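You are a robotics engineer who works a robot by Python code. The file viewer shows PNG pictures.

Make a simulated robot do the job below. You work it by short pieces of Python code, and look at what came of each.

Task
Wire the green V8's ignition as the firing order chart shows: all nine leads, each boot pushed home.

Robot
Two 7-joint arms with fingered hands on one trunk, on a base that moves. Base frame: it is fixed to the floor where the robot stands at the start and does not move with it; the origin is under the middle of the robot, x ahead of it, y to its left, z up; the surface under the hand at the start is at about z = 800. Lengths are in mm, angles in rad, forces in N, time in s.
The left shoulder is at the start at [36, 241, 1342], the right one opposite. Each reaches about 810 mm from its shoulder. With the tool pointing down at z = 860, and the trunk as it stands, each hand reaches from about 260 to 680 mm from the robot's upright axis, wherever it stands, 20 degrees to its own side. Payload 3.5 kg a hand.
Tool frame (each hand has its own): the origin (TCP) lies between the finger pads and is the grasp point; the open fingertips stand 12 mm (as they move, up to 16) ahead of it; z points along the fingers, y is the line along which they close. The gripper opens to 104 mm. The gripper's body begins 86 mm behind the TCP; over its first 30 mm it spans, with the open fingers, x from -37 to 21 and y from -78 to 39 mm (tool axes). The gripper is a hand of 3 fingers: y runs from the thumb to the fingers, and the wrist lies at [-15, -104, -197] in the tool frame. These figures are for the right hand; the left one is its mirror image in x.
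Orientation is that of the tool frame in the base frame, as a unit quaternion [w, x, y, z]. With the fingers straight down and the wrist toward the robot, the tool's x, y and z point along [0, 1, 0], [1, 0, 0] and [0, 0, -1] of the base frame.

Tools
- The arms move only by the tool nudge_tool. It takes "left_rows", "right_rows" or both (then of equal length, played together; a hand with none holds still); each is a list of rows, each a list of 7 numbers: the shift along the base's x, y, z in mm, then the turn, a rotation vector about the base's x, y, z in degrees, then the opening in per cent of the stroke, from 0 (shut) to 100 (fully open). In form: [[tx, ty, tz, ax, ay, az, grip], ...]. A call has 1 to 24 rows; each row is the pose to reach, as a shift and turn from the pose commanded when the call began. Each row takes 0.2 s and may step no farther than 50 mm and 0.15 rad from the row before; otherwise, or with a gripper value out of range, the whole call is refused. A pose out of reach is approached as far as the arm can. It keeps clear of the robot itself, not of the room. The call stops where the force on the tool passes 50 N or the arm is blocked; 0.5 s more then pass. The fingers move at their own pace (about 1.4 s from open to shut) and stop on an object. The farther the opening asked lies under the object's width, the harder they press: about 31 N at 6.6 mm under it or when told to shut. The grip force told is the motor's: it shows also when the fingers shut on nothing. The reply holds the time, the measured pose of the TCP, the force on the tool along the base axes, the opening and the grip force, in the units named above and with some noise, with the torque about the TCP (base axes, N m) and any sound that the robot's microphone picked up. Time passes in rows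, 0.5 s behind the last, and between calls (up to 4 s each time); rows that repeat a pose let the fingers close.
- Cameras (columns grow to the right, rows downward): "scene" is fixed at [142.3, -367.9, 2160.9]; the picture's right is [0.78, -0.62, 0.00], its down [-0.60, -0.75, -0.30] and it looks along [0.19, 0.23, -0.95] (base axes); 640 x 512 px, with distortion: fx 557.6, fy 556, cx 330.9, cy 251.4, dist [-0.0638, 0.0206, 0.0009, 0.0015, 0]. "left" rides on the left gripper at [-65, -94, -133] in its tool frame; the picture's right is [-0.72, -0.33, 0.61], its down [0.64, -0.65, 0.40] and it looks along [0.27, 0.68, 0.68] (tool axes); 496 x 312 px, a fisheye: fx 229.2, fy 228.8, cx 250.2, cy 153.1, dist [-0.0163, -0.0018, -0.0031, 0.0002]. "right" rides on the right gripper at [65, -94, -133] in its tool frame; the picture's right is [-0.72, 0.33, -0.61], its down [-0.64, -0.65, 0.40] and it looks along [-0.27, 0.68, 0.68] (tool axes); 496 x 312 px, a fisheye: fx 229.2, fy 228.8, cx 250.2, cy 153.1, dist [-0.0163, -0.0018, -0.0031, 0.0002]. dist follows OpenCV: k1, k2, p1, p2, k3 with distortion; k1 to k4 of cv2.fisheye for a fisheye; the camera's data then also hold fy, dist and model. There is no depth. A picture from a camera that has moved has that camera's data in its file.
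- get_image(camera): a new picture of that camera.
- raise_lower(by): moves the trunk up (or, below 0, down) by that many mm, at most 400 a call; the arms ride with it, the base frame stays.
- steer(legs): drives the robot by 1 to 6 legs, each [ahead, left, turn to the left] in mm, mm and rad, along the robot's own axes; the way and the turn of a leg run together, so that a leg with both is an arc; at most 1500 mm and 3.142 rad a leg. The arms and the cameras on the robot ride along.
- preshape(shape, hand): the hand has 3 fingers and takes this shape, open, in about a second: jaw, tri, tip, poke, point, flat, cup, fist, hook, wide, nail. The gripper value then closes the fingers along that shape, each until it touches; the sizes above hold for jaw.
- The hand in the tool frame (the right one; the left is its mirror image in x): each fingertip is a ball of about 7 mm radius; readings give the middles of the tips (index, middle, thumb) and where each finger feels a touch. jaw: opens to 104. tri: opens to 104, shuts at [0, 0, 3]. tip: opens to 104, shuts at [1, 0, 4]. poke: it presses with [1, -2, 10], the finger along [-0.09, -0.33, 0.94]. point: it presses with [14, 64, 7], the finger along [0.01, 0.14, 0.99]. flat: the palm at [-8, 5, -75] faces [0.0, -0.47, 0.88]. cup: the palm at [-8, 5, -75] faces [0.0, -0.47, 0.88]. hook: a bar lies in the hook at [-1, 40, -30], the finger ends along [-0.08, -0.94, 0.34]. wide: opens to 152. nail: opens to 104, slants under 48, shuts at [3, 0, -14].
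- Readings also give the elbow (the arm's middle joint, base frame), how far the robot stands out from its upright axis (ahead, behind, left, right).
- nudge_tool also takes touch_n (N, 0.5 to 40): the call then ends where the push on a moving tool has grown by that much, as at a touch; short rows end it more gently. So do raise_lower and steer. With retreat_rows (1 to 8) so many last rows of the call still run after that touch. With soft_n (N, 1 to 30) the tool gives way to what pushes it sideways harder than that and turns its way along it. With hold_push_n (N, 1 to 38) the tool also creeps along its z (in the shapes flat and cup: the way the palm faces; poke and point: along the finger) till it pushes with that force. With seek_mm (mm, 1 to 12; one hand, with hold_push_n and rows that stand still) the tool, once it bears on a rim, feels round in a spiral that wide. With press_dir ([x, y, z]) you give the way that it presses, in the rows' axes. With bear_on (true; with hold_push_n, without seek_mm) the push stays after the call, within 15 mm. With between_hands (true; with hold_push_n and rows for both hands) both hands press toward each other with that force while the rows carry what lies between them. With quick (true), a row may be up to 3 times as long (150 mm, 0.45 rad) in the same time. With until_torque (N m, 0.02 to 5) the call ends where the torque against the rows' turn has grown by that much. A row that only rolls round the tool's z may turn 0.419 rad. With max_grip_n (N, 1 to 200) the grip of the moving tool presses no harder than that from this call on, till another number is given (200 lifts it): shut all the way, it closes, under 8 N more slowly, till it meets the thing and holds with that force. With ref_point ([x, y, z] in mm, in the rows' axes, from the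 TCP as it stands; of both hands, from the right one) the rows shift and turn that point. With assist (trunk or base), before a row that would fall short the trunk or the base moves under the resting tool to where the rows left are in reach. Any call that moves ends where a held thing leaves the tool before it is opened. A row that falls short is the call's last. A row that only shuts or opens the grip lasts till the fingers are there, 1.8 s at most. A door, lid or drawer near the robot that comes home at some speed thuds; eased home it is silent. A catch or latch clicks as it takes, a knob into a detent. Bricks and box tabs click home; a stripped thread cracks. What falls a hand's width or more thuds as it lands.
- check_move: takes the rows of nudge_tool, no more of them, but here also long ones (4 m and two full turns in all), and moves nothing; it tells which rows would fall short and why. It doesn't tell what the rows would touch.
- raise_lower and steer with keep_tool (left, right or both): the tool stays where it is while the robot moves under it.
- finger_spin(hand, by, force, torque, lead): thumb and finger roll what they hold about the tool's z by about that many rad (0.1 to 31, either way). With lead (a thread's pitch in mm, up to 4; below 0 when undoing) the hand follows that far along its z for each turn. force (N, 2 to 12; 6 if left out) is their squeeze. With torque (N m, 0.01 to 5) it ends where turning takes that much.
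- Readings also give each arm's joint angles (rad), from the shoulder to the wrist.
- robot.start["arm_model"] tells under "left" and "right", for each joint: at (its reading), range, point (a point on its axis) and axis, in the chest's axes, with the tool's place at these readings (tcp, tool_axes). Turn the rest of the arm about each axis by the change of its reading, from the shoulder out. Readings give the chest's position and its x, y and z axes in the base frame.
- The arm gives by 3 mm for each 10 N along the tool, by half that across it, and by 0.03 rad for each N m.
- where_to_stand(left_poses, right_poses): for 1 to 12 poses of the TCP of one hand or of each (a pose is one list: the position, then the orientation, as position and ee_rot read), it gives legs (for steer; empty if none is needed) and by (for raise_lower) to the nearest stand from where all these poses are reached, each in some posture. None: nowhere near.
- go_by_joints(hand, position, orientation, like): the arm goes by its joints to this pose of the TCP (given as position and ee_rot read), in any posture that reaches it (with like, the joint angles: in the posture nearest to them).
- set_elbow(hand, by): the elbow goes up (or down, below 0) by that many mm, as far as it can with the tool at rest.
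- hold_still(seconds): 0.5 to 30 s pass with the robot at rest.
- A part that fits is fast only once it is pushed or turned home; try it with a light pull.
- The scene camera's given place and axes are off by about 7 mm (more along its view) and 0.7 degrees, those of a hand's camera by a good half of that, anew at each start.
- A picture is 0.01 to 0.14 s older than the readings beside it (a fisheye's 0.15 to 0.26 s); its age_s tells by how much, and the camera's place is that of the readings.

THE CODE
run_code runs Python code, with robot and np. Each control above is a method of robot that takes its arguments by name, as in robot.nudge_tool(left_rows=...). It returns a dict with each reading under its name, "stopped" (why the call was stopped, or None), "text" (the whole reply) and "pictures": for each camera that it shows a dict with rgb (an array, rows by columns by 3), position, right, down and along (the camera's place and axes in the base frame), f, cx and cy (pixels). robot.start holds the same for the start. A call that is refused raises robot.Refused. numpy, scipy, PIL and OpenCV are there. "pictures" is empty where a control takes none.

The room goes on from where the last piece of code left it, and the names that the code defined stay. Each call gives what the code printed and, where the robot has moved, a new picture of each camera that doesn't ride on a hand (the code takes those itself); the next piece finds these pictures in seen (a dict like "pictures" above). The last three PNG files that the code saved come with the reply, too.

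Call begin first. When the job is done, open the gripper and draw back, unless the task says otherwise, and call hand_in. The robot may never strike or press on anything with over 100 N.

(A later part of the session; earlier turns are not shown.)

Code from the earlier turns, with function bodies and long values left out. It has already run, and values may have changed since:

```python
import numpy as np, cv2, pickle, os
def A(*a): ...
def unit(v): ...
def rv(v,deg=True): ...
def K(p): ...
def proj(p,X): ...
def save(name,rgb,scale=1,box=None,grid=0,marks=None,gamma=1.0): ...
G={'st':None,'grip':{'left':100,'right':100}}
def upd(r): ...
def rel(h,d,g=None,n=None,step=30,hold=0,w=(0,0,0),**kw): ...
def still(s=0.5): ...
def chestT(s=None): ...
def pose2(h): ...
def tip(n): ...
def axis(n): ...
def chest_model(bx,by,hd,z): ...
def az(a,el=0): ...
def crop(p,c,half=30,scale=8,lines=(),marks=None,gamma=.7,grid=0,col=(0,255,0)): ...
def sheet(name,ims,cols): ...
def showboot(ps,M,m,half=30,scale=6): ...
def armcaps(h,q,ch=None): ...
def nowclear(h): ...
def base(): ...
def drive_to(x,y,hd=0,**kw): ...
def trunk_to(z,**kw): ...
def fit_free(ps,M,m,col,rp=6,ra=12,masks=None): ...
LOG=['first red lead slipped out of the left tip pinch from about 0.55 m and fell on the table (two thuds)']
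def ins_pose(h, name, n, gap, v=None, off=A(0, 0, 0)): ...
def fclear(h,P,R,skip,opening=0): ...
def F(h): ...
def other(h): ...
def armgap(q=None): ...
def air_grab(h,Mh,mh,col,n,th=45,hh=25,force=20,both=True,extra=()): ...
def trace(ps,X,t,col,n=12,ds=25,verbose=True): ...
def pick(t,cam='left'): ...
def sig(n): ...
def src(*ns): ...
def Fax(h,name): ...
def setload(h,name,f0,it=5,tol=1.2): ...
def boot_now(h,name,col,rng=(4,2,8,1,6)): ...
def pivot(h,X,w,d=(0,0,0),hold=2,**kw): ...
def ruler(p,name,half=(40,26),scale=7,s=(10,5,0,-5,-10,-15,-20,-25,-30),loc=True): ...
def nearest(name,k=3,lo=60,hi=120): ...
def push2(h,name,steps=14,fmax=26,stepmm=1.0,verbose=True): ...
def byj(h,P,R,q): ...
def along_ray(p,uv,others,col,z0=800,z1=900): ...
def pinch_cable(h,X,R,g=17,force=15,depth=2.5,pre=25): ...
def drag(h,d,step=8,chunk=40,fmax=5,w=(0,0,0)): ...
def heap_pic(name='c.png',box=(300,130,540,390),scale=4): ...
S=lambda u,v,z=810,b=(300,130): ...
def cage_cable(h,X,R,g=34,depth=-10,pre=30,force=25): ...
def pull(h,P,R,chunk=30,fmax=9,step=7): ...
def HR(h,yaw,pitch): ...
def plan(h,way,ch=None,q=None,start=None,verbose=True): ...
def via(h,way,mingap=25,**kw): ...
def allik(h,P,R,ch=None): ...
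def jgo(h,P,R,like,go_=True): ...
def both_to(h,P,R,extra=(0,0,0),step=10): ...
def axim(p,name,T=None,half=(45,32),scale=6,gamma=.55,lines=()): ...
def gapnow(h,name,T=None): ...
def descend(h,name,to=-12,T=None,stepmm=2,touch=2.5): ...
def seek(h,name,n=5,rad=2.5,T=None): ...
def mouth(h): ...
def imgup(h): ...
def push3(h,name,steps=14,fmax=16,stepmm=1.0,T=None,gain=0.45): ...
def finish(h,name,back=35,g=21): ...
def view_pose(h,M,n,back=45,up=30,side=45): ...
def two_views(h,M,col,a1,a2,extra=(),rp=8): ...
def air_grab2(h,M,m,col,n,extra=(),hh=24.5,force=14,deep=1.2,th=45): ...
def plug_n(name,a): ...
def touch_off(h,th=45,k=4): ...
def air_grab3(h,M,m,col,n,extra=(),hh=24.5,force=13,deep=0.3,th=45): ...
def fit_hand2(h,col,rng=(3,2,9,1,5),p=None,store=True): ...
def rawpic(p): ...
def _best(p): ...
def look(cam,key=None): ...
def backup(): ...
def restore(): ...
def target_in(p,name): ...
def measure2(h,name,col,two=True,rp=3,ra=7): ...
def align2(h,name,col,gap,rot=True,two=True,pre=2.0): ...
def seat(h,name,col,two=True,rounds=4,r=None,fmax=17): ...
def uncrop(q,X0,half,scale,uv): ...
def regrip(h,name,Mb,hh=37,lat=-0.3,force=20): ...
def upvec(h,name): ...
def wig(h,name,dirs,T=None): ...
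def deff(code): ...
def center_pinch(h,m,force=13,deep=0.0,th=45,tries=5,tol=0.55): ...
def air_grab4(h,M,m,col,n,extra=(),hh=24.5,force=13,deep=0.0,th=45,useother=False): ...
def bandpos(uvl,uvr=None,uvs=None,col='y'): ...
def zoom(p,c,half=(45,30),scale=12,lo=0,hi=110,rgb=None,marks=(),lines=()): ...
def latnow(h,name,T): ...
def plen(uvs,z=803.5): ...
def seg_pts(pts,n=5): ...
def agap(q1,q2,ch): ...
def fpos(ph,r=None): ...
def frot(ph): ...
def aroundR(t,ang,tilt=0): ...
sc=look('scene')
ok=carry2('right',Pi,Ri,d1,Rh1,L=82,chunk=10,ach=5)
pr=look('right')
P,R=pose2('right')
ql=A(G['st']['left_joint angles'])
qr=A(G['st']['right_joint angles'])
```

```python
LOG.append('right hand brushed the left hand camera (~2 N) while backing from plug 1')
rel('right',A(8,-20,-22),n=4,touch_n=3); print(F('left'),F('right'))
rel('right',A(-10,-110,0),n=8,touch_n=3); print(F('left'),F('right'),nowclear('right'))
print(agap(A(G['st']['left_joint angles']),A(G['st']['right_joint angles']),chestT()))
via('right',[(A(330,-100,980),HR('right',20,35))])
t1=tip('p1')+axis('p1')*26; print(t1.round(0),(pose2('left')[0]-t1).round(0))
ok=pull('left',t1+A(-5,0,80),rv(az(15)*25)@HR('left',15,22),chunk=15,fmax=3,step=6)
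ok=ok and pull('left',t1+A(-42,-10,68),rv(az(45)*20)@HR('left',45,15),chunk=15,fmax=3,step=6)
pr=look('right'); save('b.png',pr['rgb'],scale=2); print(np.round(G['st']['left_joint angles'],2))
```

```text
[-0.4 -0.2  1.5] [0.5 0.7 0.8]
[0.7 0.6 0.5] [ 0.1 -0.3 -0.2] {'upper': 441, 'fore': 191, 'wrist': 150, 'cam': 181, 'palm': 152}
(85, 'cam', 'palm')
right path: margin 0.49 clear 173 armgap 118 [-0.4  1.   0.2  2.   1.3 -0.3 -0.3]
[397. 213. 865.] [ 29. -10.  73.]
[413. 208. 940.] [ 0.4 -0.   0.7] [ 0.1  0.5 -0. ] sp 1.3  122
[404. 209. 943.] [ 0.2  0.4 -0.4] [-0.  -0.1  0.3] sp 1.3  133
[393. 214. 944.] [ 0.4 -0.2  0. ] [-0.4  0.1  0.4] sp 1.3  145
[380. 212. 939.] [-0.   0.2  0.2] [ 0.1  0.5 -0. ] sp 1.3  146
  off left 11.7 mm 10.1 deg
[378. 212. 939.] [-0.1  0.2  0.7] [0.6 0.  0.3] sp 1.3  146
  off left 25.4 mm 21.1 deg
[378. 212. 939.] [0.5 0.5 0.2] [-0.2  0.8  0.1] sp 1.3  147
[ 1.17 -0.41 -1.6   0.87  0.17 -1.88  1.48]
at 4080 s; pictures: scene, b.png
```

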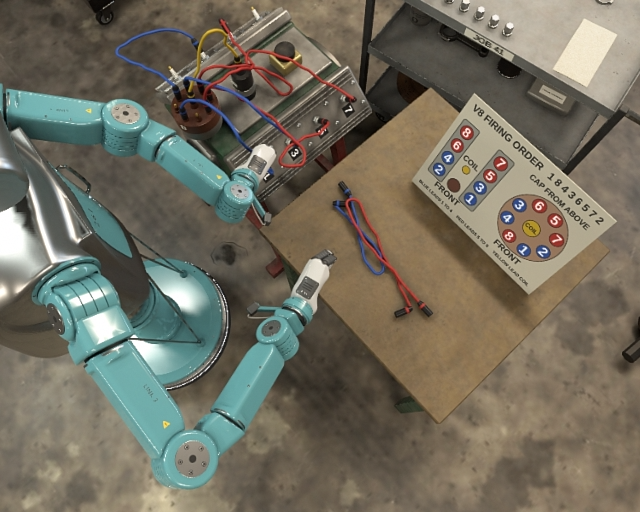

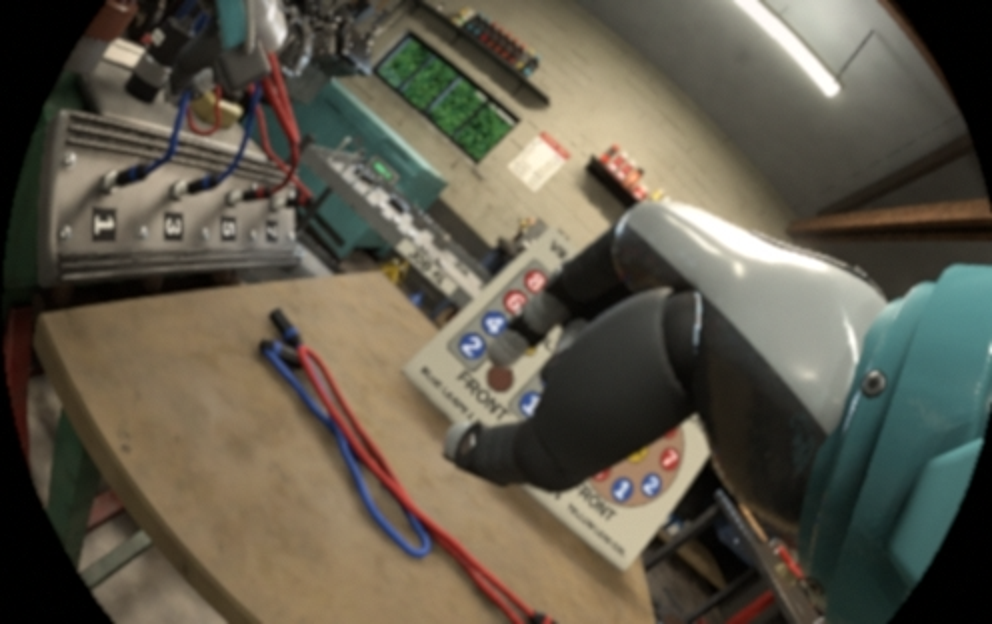

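```python
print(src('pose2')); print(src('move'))
rel('left',(0,0,0),g=50,hold=4,max_grip_n=200)
P,R=pose2('left'); print(P.round(0))
rel('left',-R[:,2]*40+A(-25,10,0),n=6,touch_n=2.5); print(F('left'),pose2('left')[0].round(0))
rel('left',A(-30,20,60),n=6,touch_n=2.5); print(F('left'),pose2('left')[0].round(0))
pr=look('right'); pl=look('left'); sheet('b.png',[pr['rgb'],pl['rgb']],2)
```

```text
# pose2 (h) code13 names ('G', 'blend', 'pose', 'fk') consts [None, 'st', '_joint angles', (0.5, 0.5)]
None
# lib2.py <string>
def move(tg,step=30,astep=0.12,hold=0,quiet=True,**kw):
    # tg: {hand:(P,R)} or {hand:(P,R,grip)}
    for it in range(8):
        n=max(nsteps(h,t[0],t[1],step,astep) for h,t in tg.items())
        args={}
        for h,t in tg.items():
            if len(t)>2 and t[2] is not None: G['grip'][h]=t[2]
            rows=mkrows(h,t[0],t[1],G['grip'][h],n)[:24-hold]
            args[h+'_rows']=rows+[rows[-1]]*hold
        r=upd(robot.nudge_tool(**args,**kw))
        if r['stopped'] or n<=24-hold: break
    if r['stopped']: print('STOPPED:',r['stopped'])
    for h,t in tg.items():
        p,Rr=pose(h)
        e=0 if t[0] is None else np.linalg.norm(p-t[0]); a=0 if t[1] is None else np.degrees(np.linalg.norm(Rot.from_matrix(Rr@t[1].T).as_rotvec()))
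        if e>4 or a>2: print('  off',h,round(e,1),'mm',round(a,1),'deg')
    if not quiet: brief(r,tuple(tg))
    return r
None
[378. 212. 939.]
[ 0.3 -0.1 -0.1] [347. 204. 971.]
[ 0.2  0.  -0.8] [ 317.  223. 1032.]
at 4087 s; pictures: scene, b.png
```

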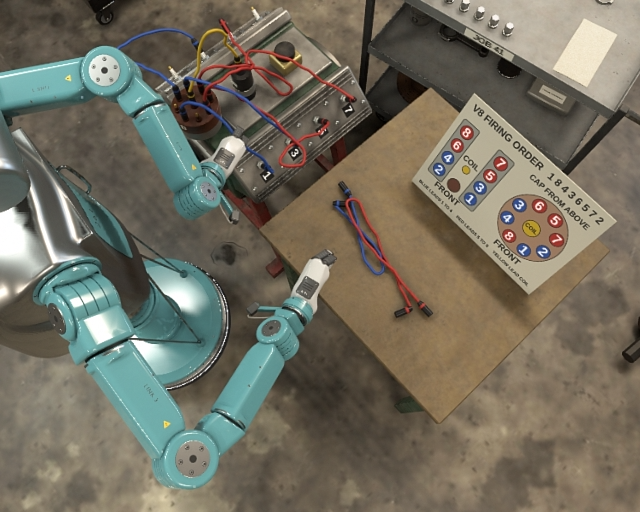

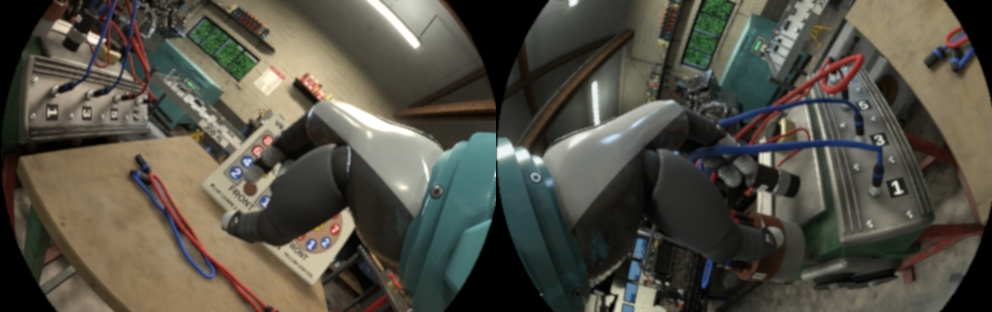

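```python
rel('left',(0,0,0),g=85,hold=3)
P,R=pose2('left'); print(R[:,2].round(2))
rel('left',-R[:,2]*60,n=6,touch_n=2.5); print(F('left'),pose2('left')[0].round(0))
pl0=look('left')
rel('left',-R[:,2]*50,n=6,touch_n=2.5); print(F('left'),pose2('left')[0].round(0))
pl=look('left'); sheet('b.png',[pl0['rgb'],pl['rgb']],2)
```

```text
[ 0.14  0.48 -0.87]
[-0.5 -0.1  0.4] [ 311.  206. 1068.]
[ 0.2 -0.3  0.3] [ 312.  204. 1075.]
at 4092 s; pictures: scene, b.png
```

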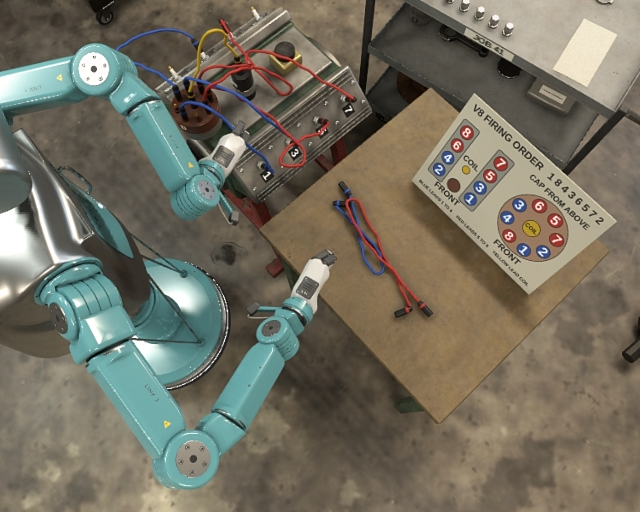

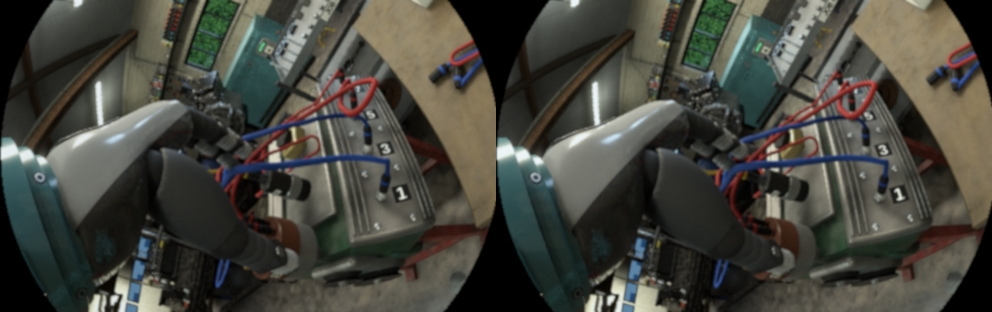

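```python
r=upd(robot.raise_lower(by=110,touch_n=3)); print(r['stopped'],F('left'),pose2('left')[0].round(0))
via('left',[(A(270,330,1230),HR('left',-10,10))],g=30)
via('left',[(A(230,520,1200),HR('left',-40,5))])
via('right',[(A(270,130,1100),HR('right',40,25))])
pr=look('right'); pl=look('left'); sc=look('scene')
save('a.png',pr['rgb'],scale=2,grid=20); save('b.png',pl['rgb'],scale=2,grid=20); save('c.png',sc['rgb'],scale=5,box=(140,40,320,200),grid=10)
```

```text
None [ 0.5  0.2 -0.4] [ 310.  204. 1185.]
left path: margin 0.14 clear 317 armgap 196 [ 2.   0.6 -1.8  2.4  1.  -1.4  1.8]
left path fails in leg 0 [ 253.  408. 1218.] [ 1.79  1.   -1.64  2.49  0.98 -1.23  1.24]
Traceback (most recent call last):
  File "code580", line 3, in <module>
    via('left',[(A(230,520,1200),HR('left',-40,5))])
    ~~~^^^^^^^^^^^^^^^^^^^^^^^^^^^^^^^^^^^^^^^^^^^^^
Halt: no path
at 4102 s; pictures: scene
```

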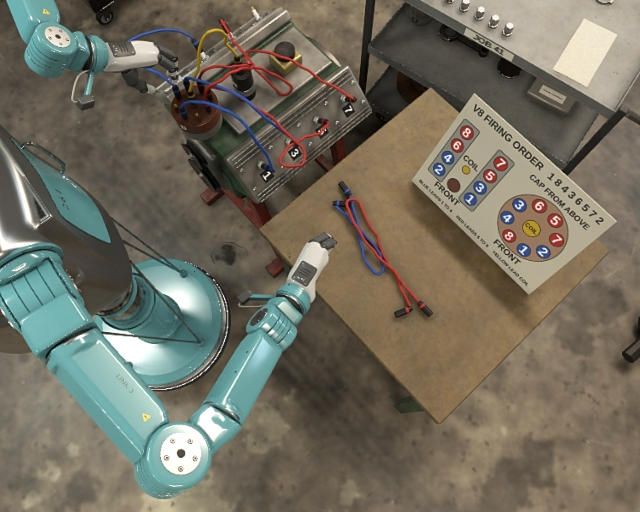

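```python
via('right',[(A(270,130,1100),HR('right',40,25))])
still(1)
pr=look('right'); pl=look('left'); sc=look('scene')
save('a.png',pr['rgb'],scale=3,box=(0,0,330,260),grid=20); save('b.png',pl['rgb'],scale=2,grid=20); save('c.png',sc['rgb'],scale=5,box=(140,40,320,200),grid=10)
```

```text
right path: margin 0.02 clear 325 armgap 201 [ 1.8  1.  -2.4  2.4  2.8  0.6 -1.4]
  off right 4.3 mm 0.1 deg
at 4106 s; pictures: scene, a.png, b.png, c.png
```

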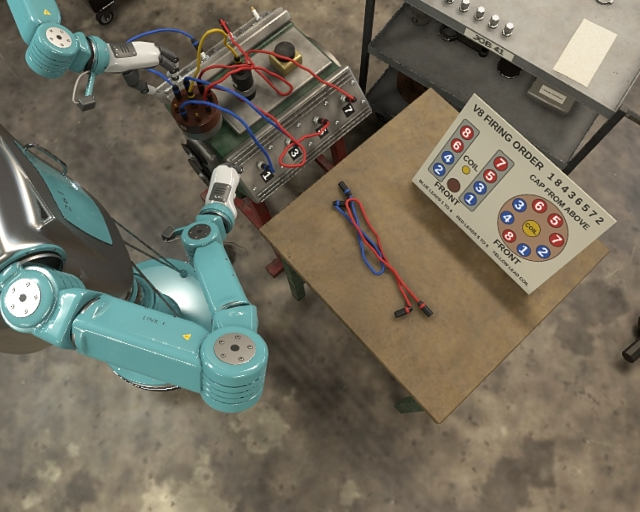

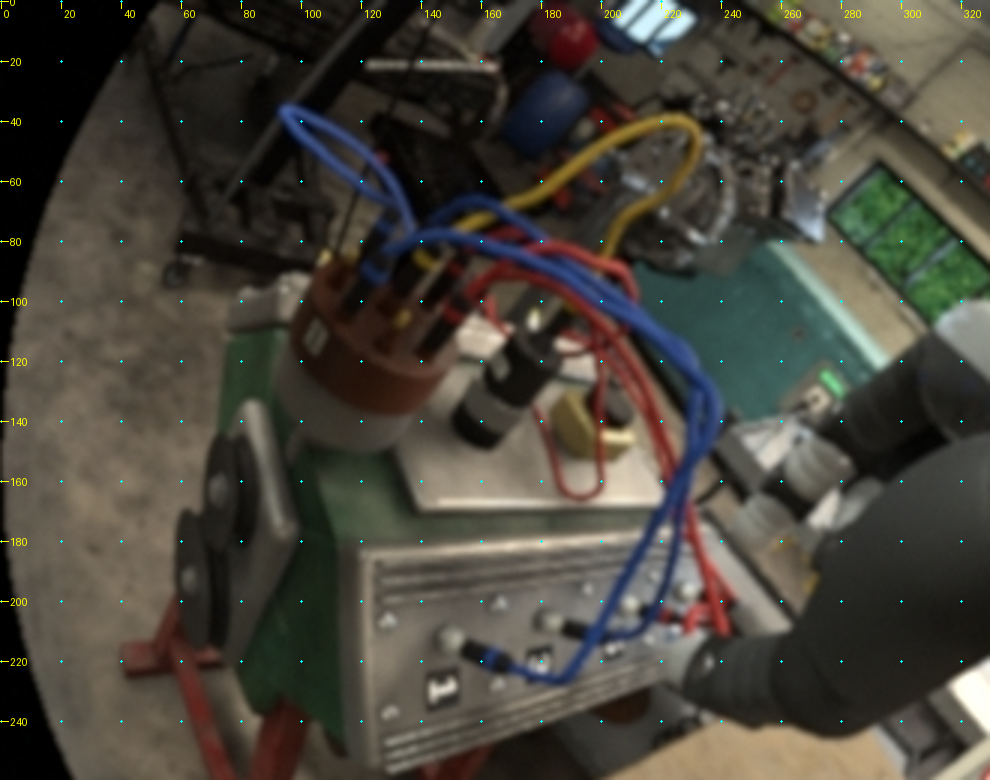

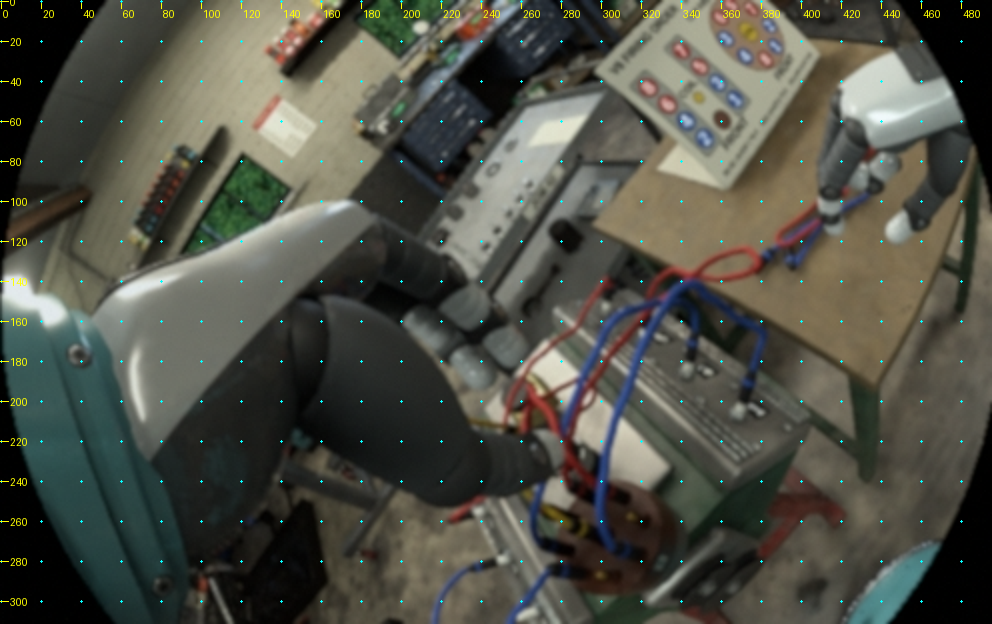

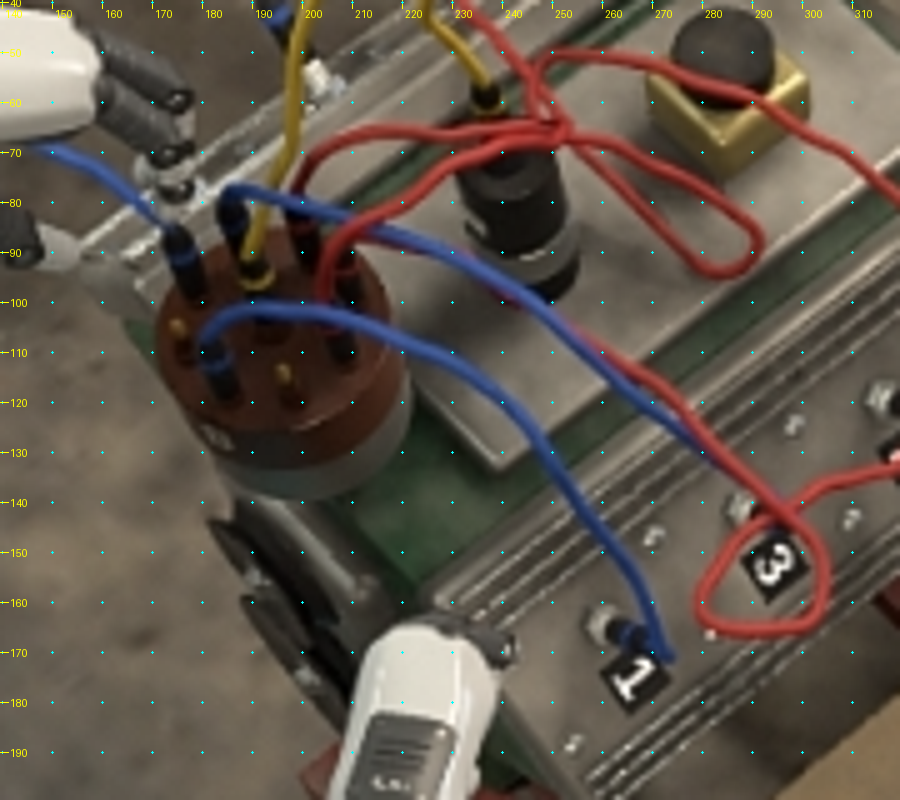

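```python
c2=tip('c2'); er=az(251); et=az(341)
L1=[]
for uv in [(182,105),(186,102),(192,101),(200,102),(210,104),(220,108),(230,112),(240,120),(248,131),(256,143),(266,156)]:
    o=along_ray(sc,uv,[pr,pl],'b',880,1120)
    print(uv,[(x.round(0).tolist(),'r %.0f t %.0f'%((x-c2)@er,(x-c2)@et)) for x in o])
Hs=A(27,-0.5,44,-1,0); Hp=A(36.5,-0.4,44,-0.8,0)
for a_ in (235,243,251,258):
    print(a_,[fclear('left',*ins_pose('left','c2',az(a_),g_,v=v_),'c2',o_) for g_,v_,o_ in ((-11,Hs,0),(-11,Hs,5),(-11,Hp,5),(-20,Hp,0),(-20,Hp,5))])
```

```text
(182, 105) [([304.0, 411.0, 1010.0], 'r -8 t -24')]
(186, 102) [([314.0, 401.0, 1024.0], 'r -2 t -12'), ([307.0, 373.0, 1066.0], 'r 27 t -9')]
(192, 101) [([324.0, 387.0, 1036.0], 'r 8 t 3'), ([319.0, 367.0, 1066.0], 'r 29 t 5')]
(200, 102) [([335.0, 364.0, 1050.0], 'r 26 t 21'), ([331.0, 350.0, 1070.0], 'r 40 t 22')]
(210, 104) [([347.0, 335.0, 1065.0], 'r 49 t 41')]
(220, 108) [([357.0, 307.0, 1074.0], 'r 72 t 60')]
(230, 112) [([368.0, 282.0, 1078.0], 'r 93 t 78')]
(240, 120) [([372.0, 249.0, 1082.0], 'r 122 t 93')]
(248, 131) [([372.0, 221.0, 1073.0], 'r 149 t 102')]
(256, 143) [([379.0, 210.0, 1026.0], 'r 157 t 112')]
(266, 156) [([390.0, 197.0, 967.0], 'r 166 t 127')]
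235 [(-2.9, 'c1'), (-6.1, 'c1'), (-3.1, 'c1'), (-2.9, 'c1'), (-6.1, 'c1')]
243 [(-0.3, 'c1'), (-2.6, 'c1'), (-0.3, 'c1'), (-0.3, 'c1'), (-2.5, 'c1')]
251 [(2.6, 'c1'), (-1.4, 'c1'), (0.4, 'c1'), (2.5, 'c1'), (-1.7, 'c1')]
258 [(3.0, 'c7'), (-0.8, 'c7'), (1.8, 'c7'), (3.2, 'c1'), (-0.6, 'c7')]
at 4106 s; pictures: none, as the robot has not moved
```

```python
rel('left',A(40,0,40),n=3)
via('right',[(A(300,-50,1130),HR('right',5,20))])
upd(robot.preshape(shape='jaw',hand='right')); G['grip']['right']=25
rel('right',(0,0,0),g=22,hold=2,max_grip_n=200)
drive_to(-110,-30,0); drive_to(20,-30,0)
print(base(),pose2('left')[0].round(0),pose2('right')[0].round(0),np.round(G['st']['right_joint angles'],2))
sc=look('scene'); save('c.png',sc['rgb'],scale=6,box=(320,170,450,330),grid=10)
```

```text
right path fails in leg 0 [ 282.   57. 1110.] [ 1.94  1.21 -2.55  2.4   2.84  0.68 -1.31]
Traceback (most recent call last):
  File "code583", line 2, in <module>
    via('right',[(A(300,-50,1130),HR('right',5,20))])
    ~~~^^^^^^^^^^^^^^^^^^^^^^^^^^^^^^^^^^^^^^^^^^^^^^
Halt: no path
at 4107 s; pictures: scene
```

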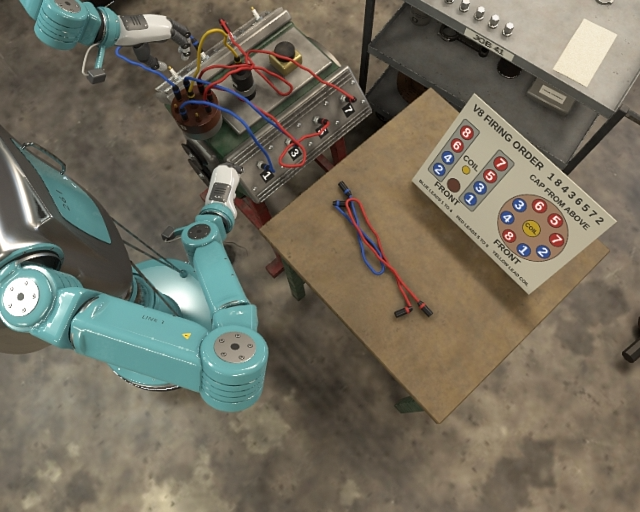

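```python
print(np.round(G['st']['right_joint angles'],2))
jgo('right',A(350,-80,1130),HR('right',5,20),[0.4,0.7,-0.5,2.1,0.5,-1.0,0.5])
print(np.round(G['st']['right_joint angles'],2),pose2('right')[0].round(0))
upd(robot.preshape(shape='jaw',hand='right')); G['grip']['right']=25
rel('right',(0,0,0),g=22,hold=2,max_grip_n=200)
drive_to(-110,-30,0); drive_to(20,-30,0)
print(base(),pose2('left')[0].round(0),pose2('right')[0].round(0),np.round(G['st']['right_joint angles'],2))
sc=look('scene'); save('c.png',sc['rgb'],scale=6,box=(320,170,450,330),grid=10)
```

```text
[ 1.75  1.06 -2.35  2.36  2.86  0.59 -1.4 ]
right joint path clear 321 armgap 121 tcp box [ 231.  -80. 1097.] [ 350.  229. 1193.]
[0.119, 1.122, -0.157, 2.162, 0.618, -0.915, 0.653]
[ 0.12  1.12 -0.16  2.16  0.62 -0.92  0.65] [ 350.  -81. 1130.]
[ 25.5  -31.2   -0.01] [ 457.   36. 1270.] [ 498. -378. 1131.] [ 0.12  1.12 -0.16  2.16  0.62 -0.92  0.65]
at 4121 s; pictures: scene, c.png
```

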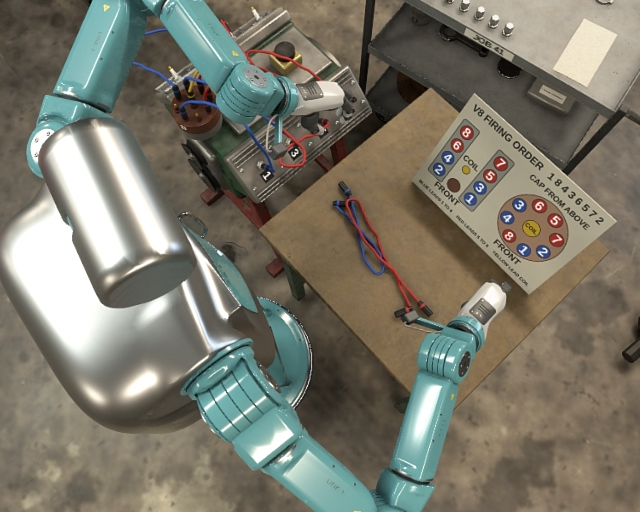

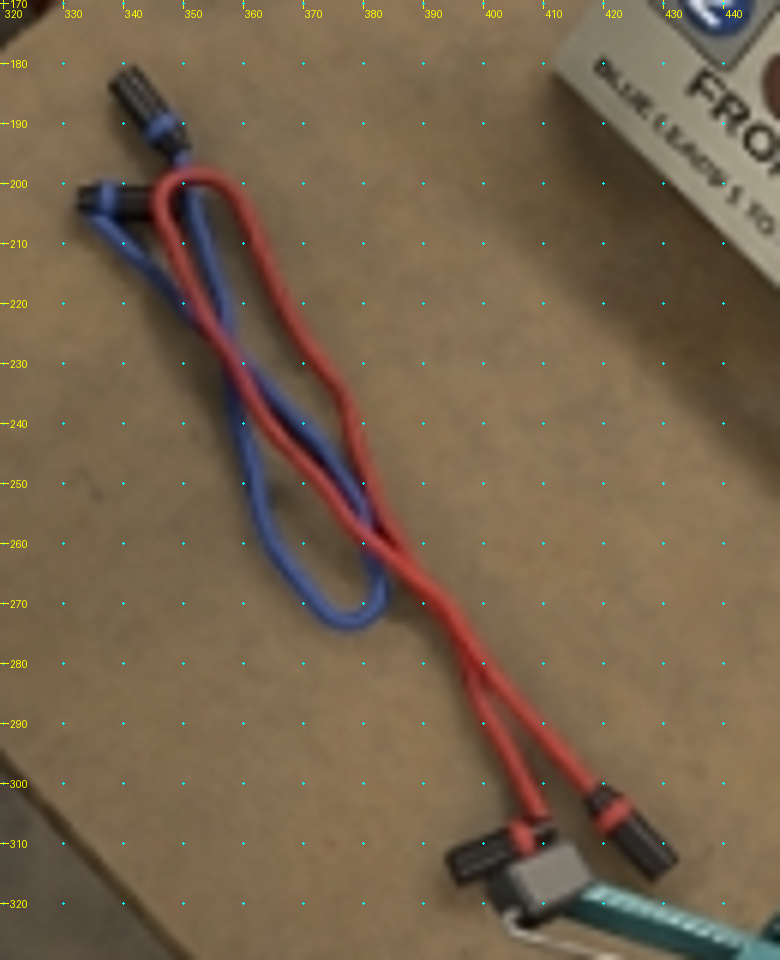

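```python
sc0=sc
Xs,Ls=plen([(410,306),(399,285),(390,266),(381,248),(377,236),(368,222),(360,204)]); print(Xs.round(0),Ls.round(0))
via('left',[(A(470,260,1280),HR('left',-10,25))])
trunk_to(1290,keep_tool='both')
drive_to(20,100,0,keep_tool='left')
X=Xs[4]+A(0,0,4); R=HR('right',-14,1)
via('right',[(A(480,-130,1000),R),(X+A(0,0,55),R)],g=20)
still(0.6); pr=look('right')
for uv in [(384,255),(381,248),(378.5,241),(376.5,235),(372,228),(367,220),(363,211)]: print(uv,along_ray(sc0,uv,[pr],'r',798,840))
save('a.png',pr['rgb'],scale=2,marks=[proj(pr,X)[0]])
```

```text
[[ 459. -279.  804.]
 [ 473. -221.  804.]
 [ 487. -169.  804.]
 [ 500. -118.  804.]
 [ 513.  -87.  803.]
 [ 519.  -43.  804.]
 [ 534.    9.  804.]] [  0.  59. 113. 165. 199. 244. 298.]
left path: margin 0.07 clear 373 armgap 316 [ 1.7  1.5 -1.4  2.4  0.9 -0.9  1. ]
  off left 5.5 mm 0.4 deg
right path: margin 0.23 clear 115 armgap 297 [ 0.6  0.6 -1.   1.7  0.2 -1.3  1.2]
(384, 255) [array([ 493.9, -137.3,  803. ])]
(381, 248) [array([ 499.8, -118.3,  803.5])]
(378.5, 241) [array([506.7, -99.9, 804. ])]
(376.5, 235) [array([513. , -84.4, 804.5])]
(372, 228) [array([516. , -62.6, 805. ])]
(367, 220) [array([519.4, -38. , 806.5])]
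(363, 211) [array([527. , -12.4, 807. ])]
at 4137 s; pictures: scene, a.png
```

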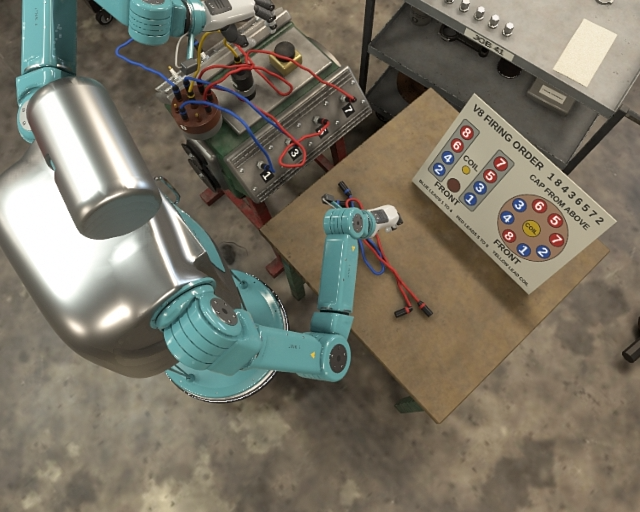

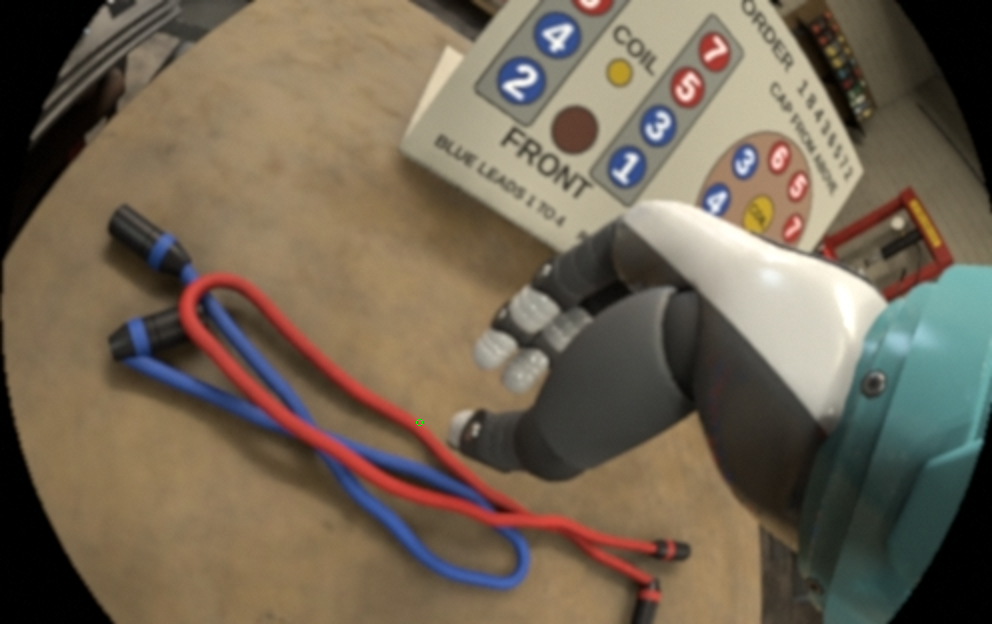

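```python
via('right',[(A(500,-150,1050),HR('right',0,10))])
Bs,_=plen([(410.5,307.5),(394.5,313.5)],z=807.5); print(Bs.round(1)); Bc=Bs[0]*0.42+Bs[1]*0.58; bd=unit(Bs[0]-Bs[1]); yawb=np.degrees(np.arctan2(bd[1],bd[0]))-90; print(Bc,yawb)
for by in (-330,-420,-500):
    ch=chest_model(30,by,0,1290)
    for yaw in (yawb,yawb+18):
        s=allik('left',Bc+A(0,0,5),HR('left',yaw,1),ch); print(by,round(yaw),[(x[0].round(1).tolist(),x[1]) for x in s[:2]])
```

```text
right path: margin 0.30 clear 155 armgap 311 [ 0.7  0.9 -0.7  2.2  0.5 -1.4  0.9]
[[ 456.9 -282.6  807.5]
 [ 416.2 -269.4  807.5]]
[ 433.25 -274.96  807.5 ] -107.91847599570787
-330 -108 [([0.9, 0.4, -1.4, 1.3, 1.6, -1.0, -1.3], 0.83), ([0.9, 0.4, -1.4, 1.3, -1.5, 1.0, 1.8], 0.83)]
-330 -90 [([0.9, 0.5, -1.4, 1.5, 1.5, -0.8, -0.9], 0.93), ([0.6, 0.4, -0.9, 1.5, 1.2, -1.1, -1.0], 0.8)]
-420 -108 [([0.9, 0.6, -1.4, 1.3, -1.4, 1.0, 1.7], 0.98), ([0.9, 0.6, -1.3, 1.3, 1.7, -1.1, -1.5], 0.94)]
-420 -90 [([0.9, 0.7, -1.4, 1.5, 1.6, -0.8, -1.1], 1.02), ([0.9, 0.7, -1.4, 1.5, -1.5, 0.8, 2.0], 0.98)]
-500 -108 [([1.1, 0.8, -1.6, 1.3, -1.1, 1.0, 1.4], 0.97), ([0.8, 0.8, -1.2, 1.3, 1.8, -1.2, -1.7], 0.85)]
-500 -90 [([0.8, 0.9, -1.3, 1.4, -1.3, 0.9, 1.8], 1.08), ([0.8, 0.9, -1.2, 1.4, 1.8, -0.9, -1.4], 1.07)]
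at 4140 s; pictures: scene
```

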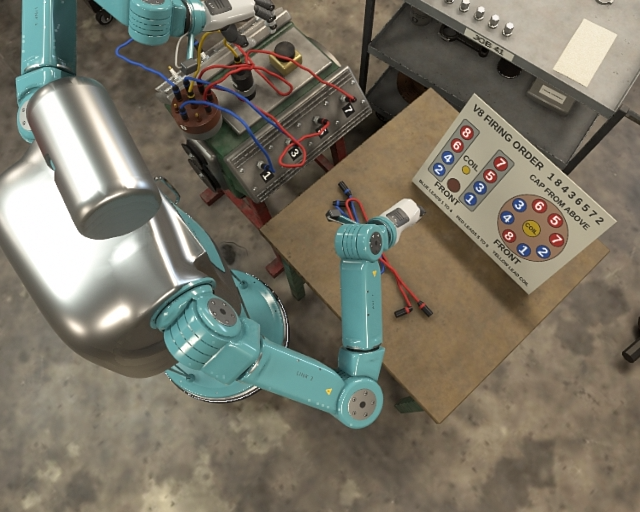

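```python
via('right',[(A(450,-130,1100),HR('right',15,20))])
drive_to(25,-360,0)
R=HR('left',-102,1)
via('left',[(A(470,-200,1100),HR('left',-50,10)),(Bc+A(0,0,60),R)],g=32)
still(0.6); pl=look('left'); sc=look('scene')
M0=Bs[1]; Mf,mf,s_=fit_free([pl,sc0],M0,-bd,'r',rp=6,ra=10); print(Mf,mf,s_)
sheet('a.png',showboot([pl,sc0],Mf,mf,40,5),2); save('b.png',pl['rgb'],scale=2)
```

```text
right path: margin 0.03 clear 332 armgap 309 [ 0.5  1.1 -0.5  2.5  0.6 -1.2  0.8]
left path: margin 0.11 clear 120 armgap 312 [ 1.   0.6 -1.4  1.5  1.7 -1.  -1.1]
  off left 4.3 mm 0.2 deg
  off left 4.1 mm 0.3 deg
[ 416.09 -272.23  805.49] [-0.97  0.26 -0.04] 34.4281846703119
at 4154 s; pictures: scene, a.png, b.png
```

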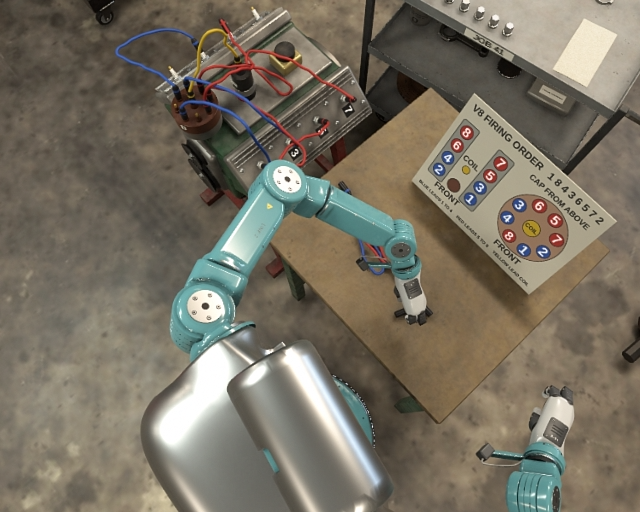

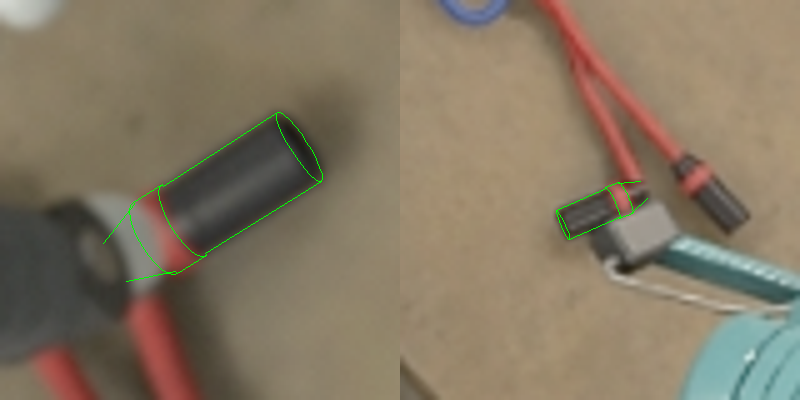

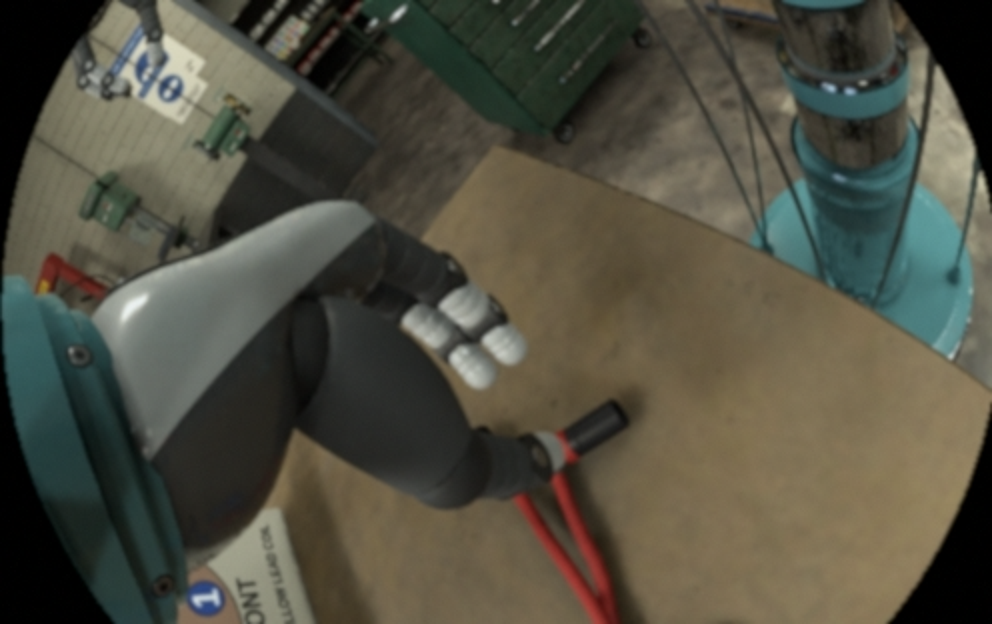

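```python
X=Mf-mf*15; X[2]=808
R=HR('left',-105,1)
table_pinch('left',X,R,g=32,force=10)
ok=pull('left',pose2('left')[0]+A(0,5,40),R,chunk=20,fmax=4,step=6)
pl=look('left'); save('b.png',pl['rgb'],scale=2)
```

```text
STOPPED: stopped in row 10 (left hand): the force on the tool changed by as much as was asked; the commanded pose now lies on the row's line, as far along as the tool got
stopped in row 10 (left hand): the force on the tool changed by as much as was asked; the commanded pose now lies on the row's line, as far along as the tool got [ 431.7 -275.7  813. ] [-0.1  0.   0.1]
10 left w 9.0 gf 9.7 tips [[-5.8, 11.4, 3.6], [10.7, 12.0, 4.7], [-0.6, -14.6, 3.6]] touch [[-6.1, 5.6, 5.3], [10.5, 7.6, 4.5], [-1.3, -10.0, 3.7]]
[-0.03 -0.16  1.02]
left tip spread 25.9 gf 10.1
[ 431. -272.  825.] [-0.5 -0.4 -0.2] [0.3 0.3 0.1] sp 25.9  78
[ 432. -272.  839.] [-0.1  0.2 -0.5] [ 0.2  0.4 -0.2] sp 25.1  91
[ 432. -270.  852.] [-0.4  0.2 -0. ] [0.  0.  0.2] sp 25.1  105
at 4164 s; pictures: scene, b.png
```

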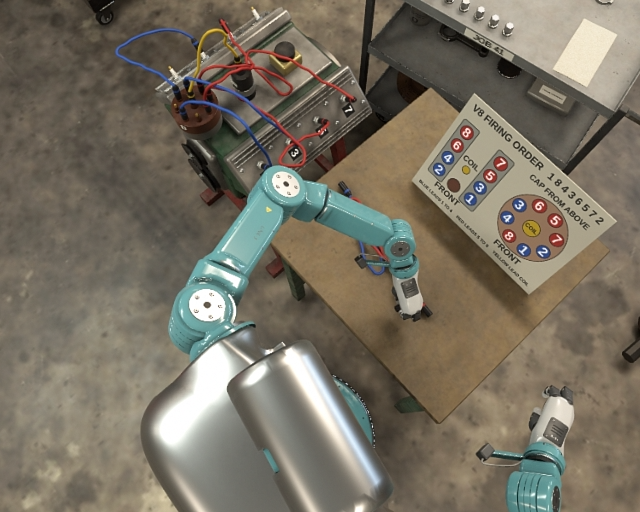

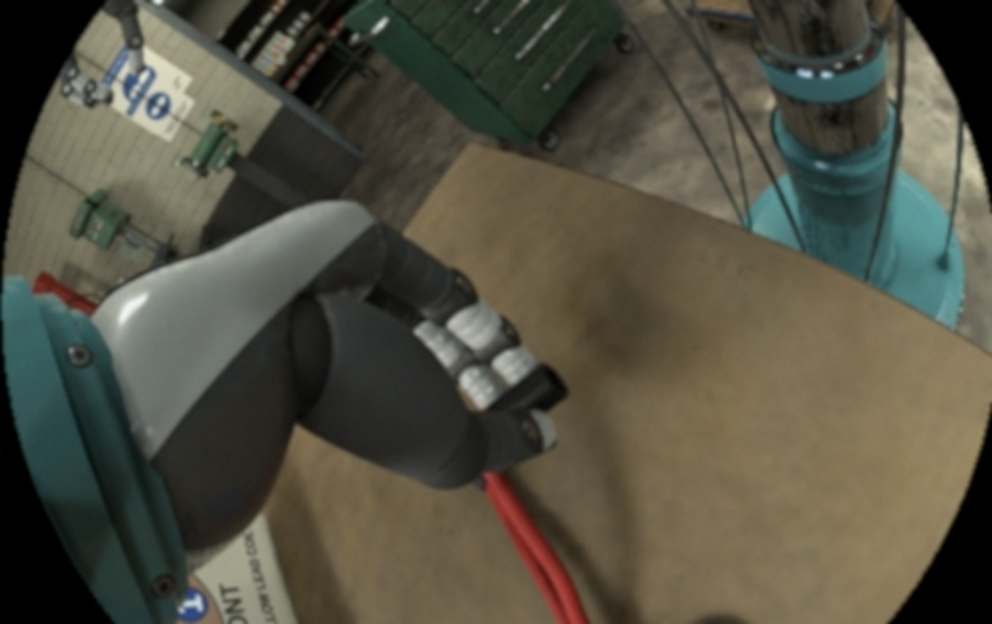

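```python
ok=pull('left',A(440,-230,1000),HR('left',-90,5),chunk=35,fmax=3,step=8)
ok=ok and pull('left',A(450,-170,1120),HR('left',-70,15),chunk=40,fmax=3,step=9)
via('right',[(A(450,-480,1020),HR('right',50,25))],g=38)
still(1)
pl=look('left');pr=look('right'); save('a.png',pr['rgb'],scale=2,grid=20); save('b.png',pl['rgb'],scale=2)
```

```text
[ 433. -261.  884.] [ 0.2  0.3 -0.1] [-0.1 -0.2 -0.2] sp 25.1  137
[ 435. -255.  912.] [-0.1 -0.1  0.1] [ 0.2  0.8 -0.1] sp 25.0  165
[ 437. -246.  940.] [ 0.2  0.1 -0.8] [-0.2 -0.  -0.2] sp 26.1  193
[ 438. -237.  970.] [-0.2  0.3 -0.2] [-0.1  0.  -0.4] sp 26.1  223
[ 439. -231.  999.] [ 0.   0.2 -0.3] [-0.1  0.  -0.1] sp 25.1  254
[ 443. -216. 1030.] [ 0.1  0.3 -0.2] [ 0.1 -0.  -0. ] sp 25.2  285
[ 446. -199. 1062.] [0.2 0.1 0.1] [ 0.2 -0.3 -0.2] sp 25.2  317
[ 446. -186. 1089.] [-0.1  0.1 -0.2] [-0.2 -0.1 -0.2] sp 25.2  345
[ 451. -168. 1120.] [ 0.2 -0.1 -0.4] [ 0.1 -0.  -0.4] sp 25.2  365
right path: margin 0.09 clear 275 armgap 285 [ 0.5  1.  -0.8  2.2  0.9 -0.6  0.2]
at 4179 s; pictures: scene, a.png, b.png
```

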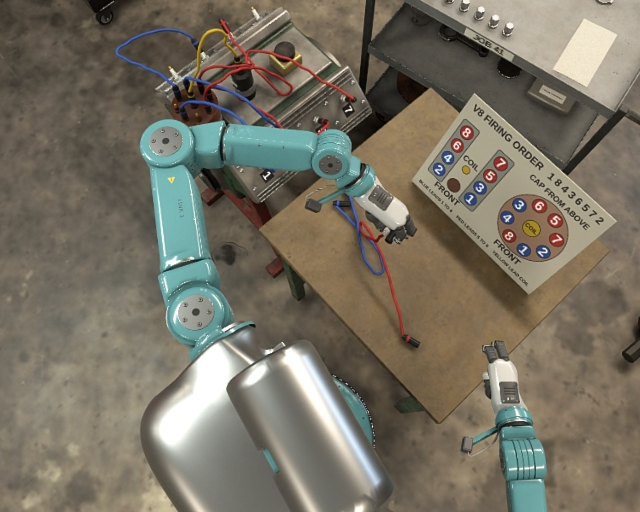

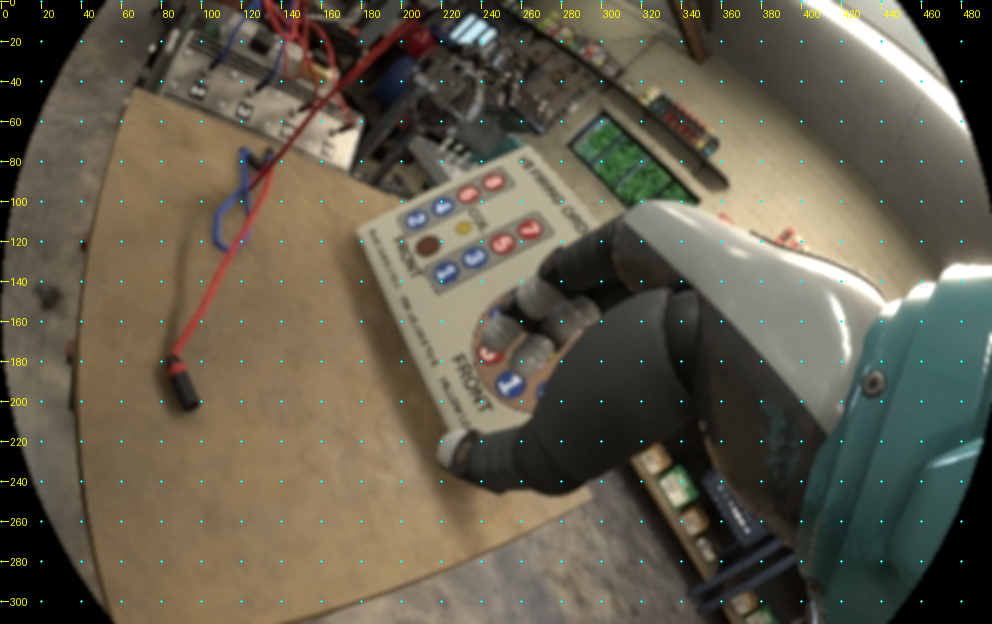

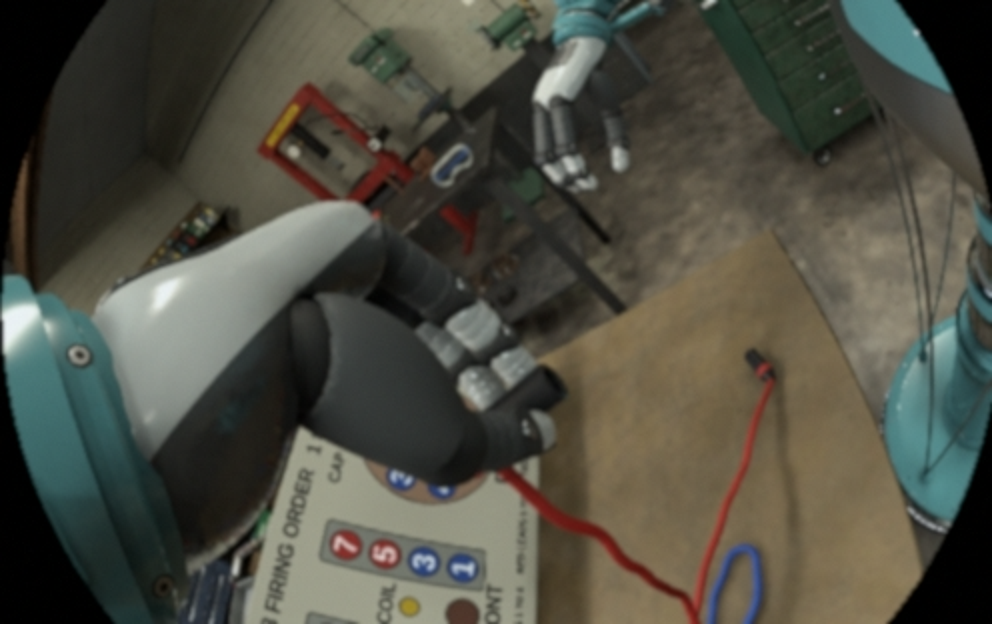

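```python
trunk_to(1380)
via('right',[(A(450,-420,1130),HR('right',55,45))],g=38)
still(0.5); pr0=look('right'); P,R=pose2('left'); print(P.round(0))
R2=rv(az(-70)*-35)@R; print(R2[:,0].round(2))
ok=pull('left',P,R2,chunk=40,fmax=3,step=9)
still(1); pr=look('right'); pl=look('left')
uv=proj(pr,P+A(0,0,-50))[0]
sheet('a.png',[crop(p_,uv,70,4) for p_ in (pr0,pr)],2); save('b.png',pr['rgb'],scale=2)
```

```text
right path: margin 0.39 clear 339 armgap 244 [ 0.4  0.9 -0.8  2.1  0.9 -0.2 -0. ]
[ 451. -169. 1202.]
[ 0.77  0.28 -0.57]
at 4185 s; pictures: scene, a.png, b.png
```

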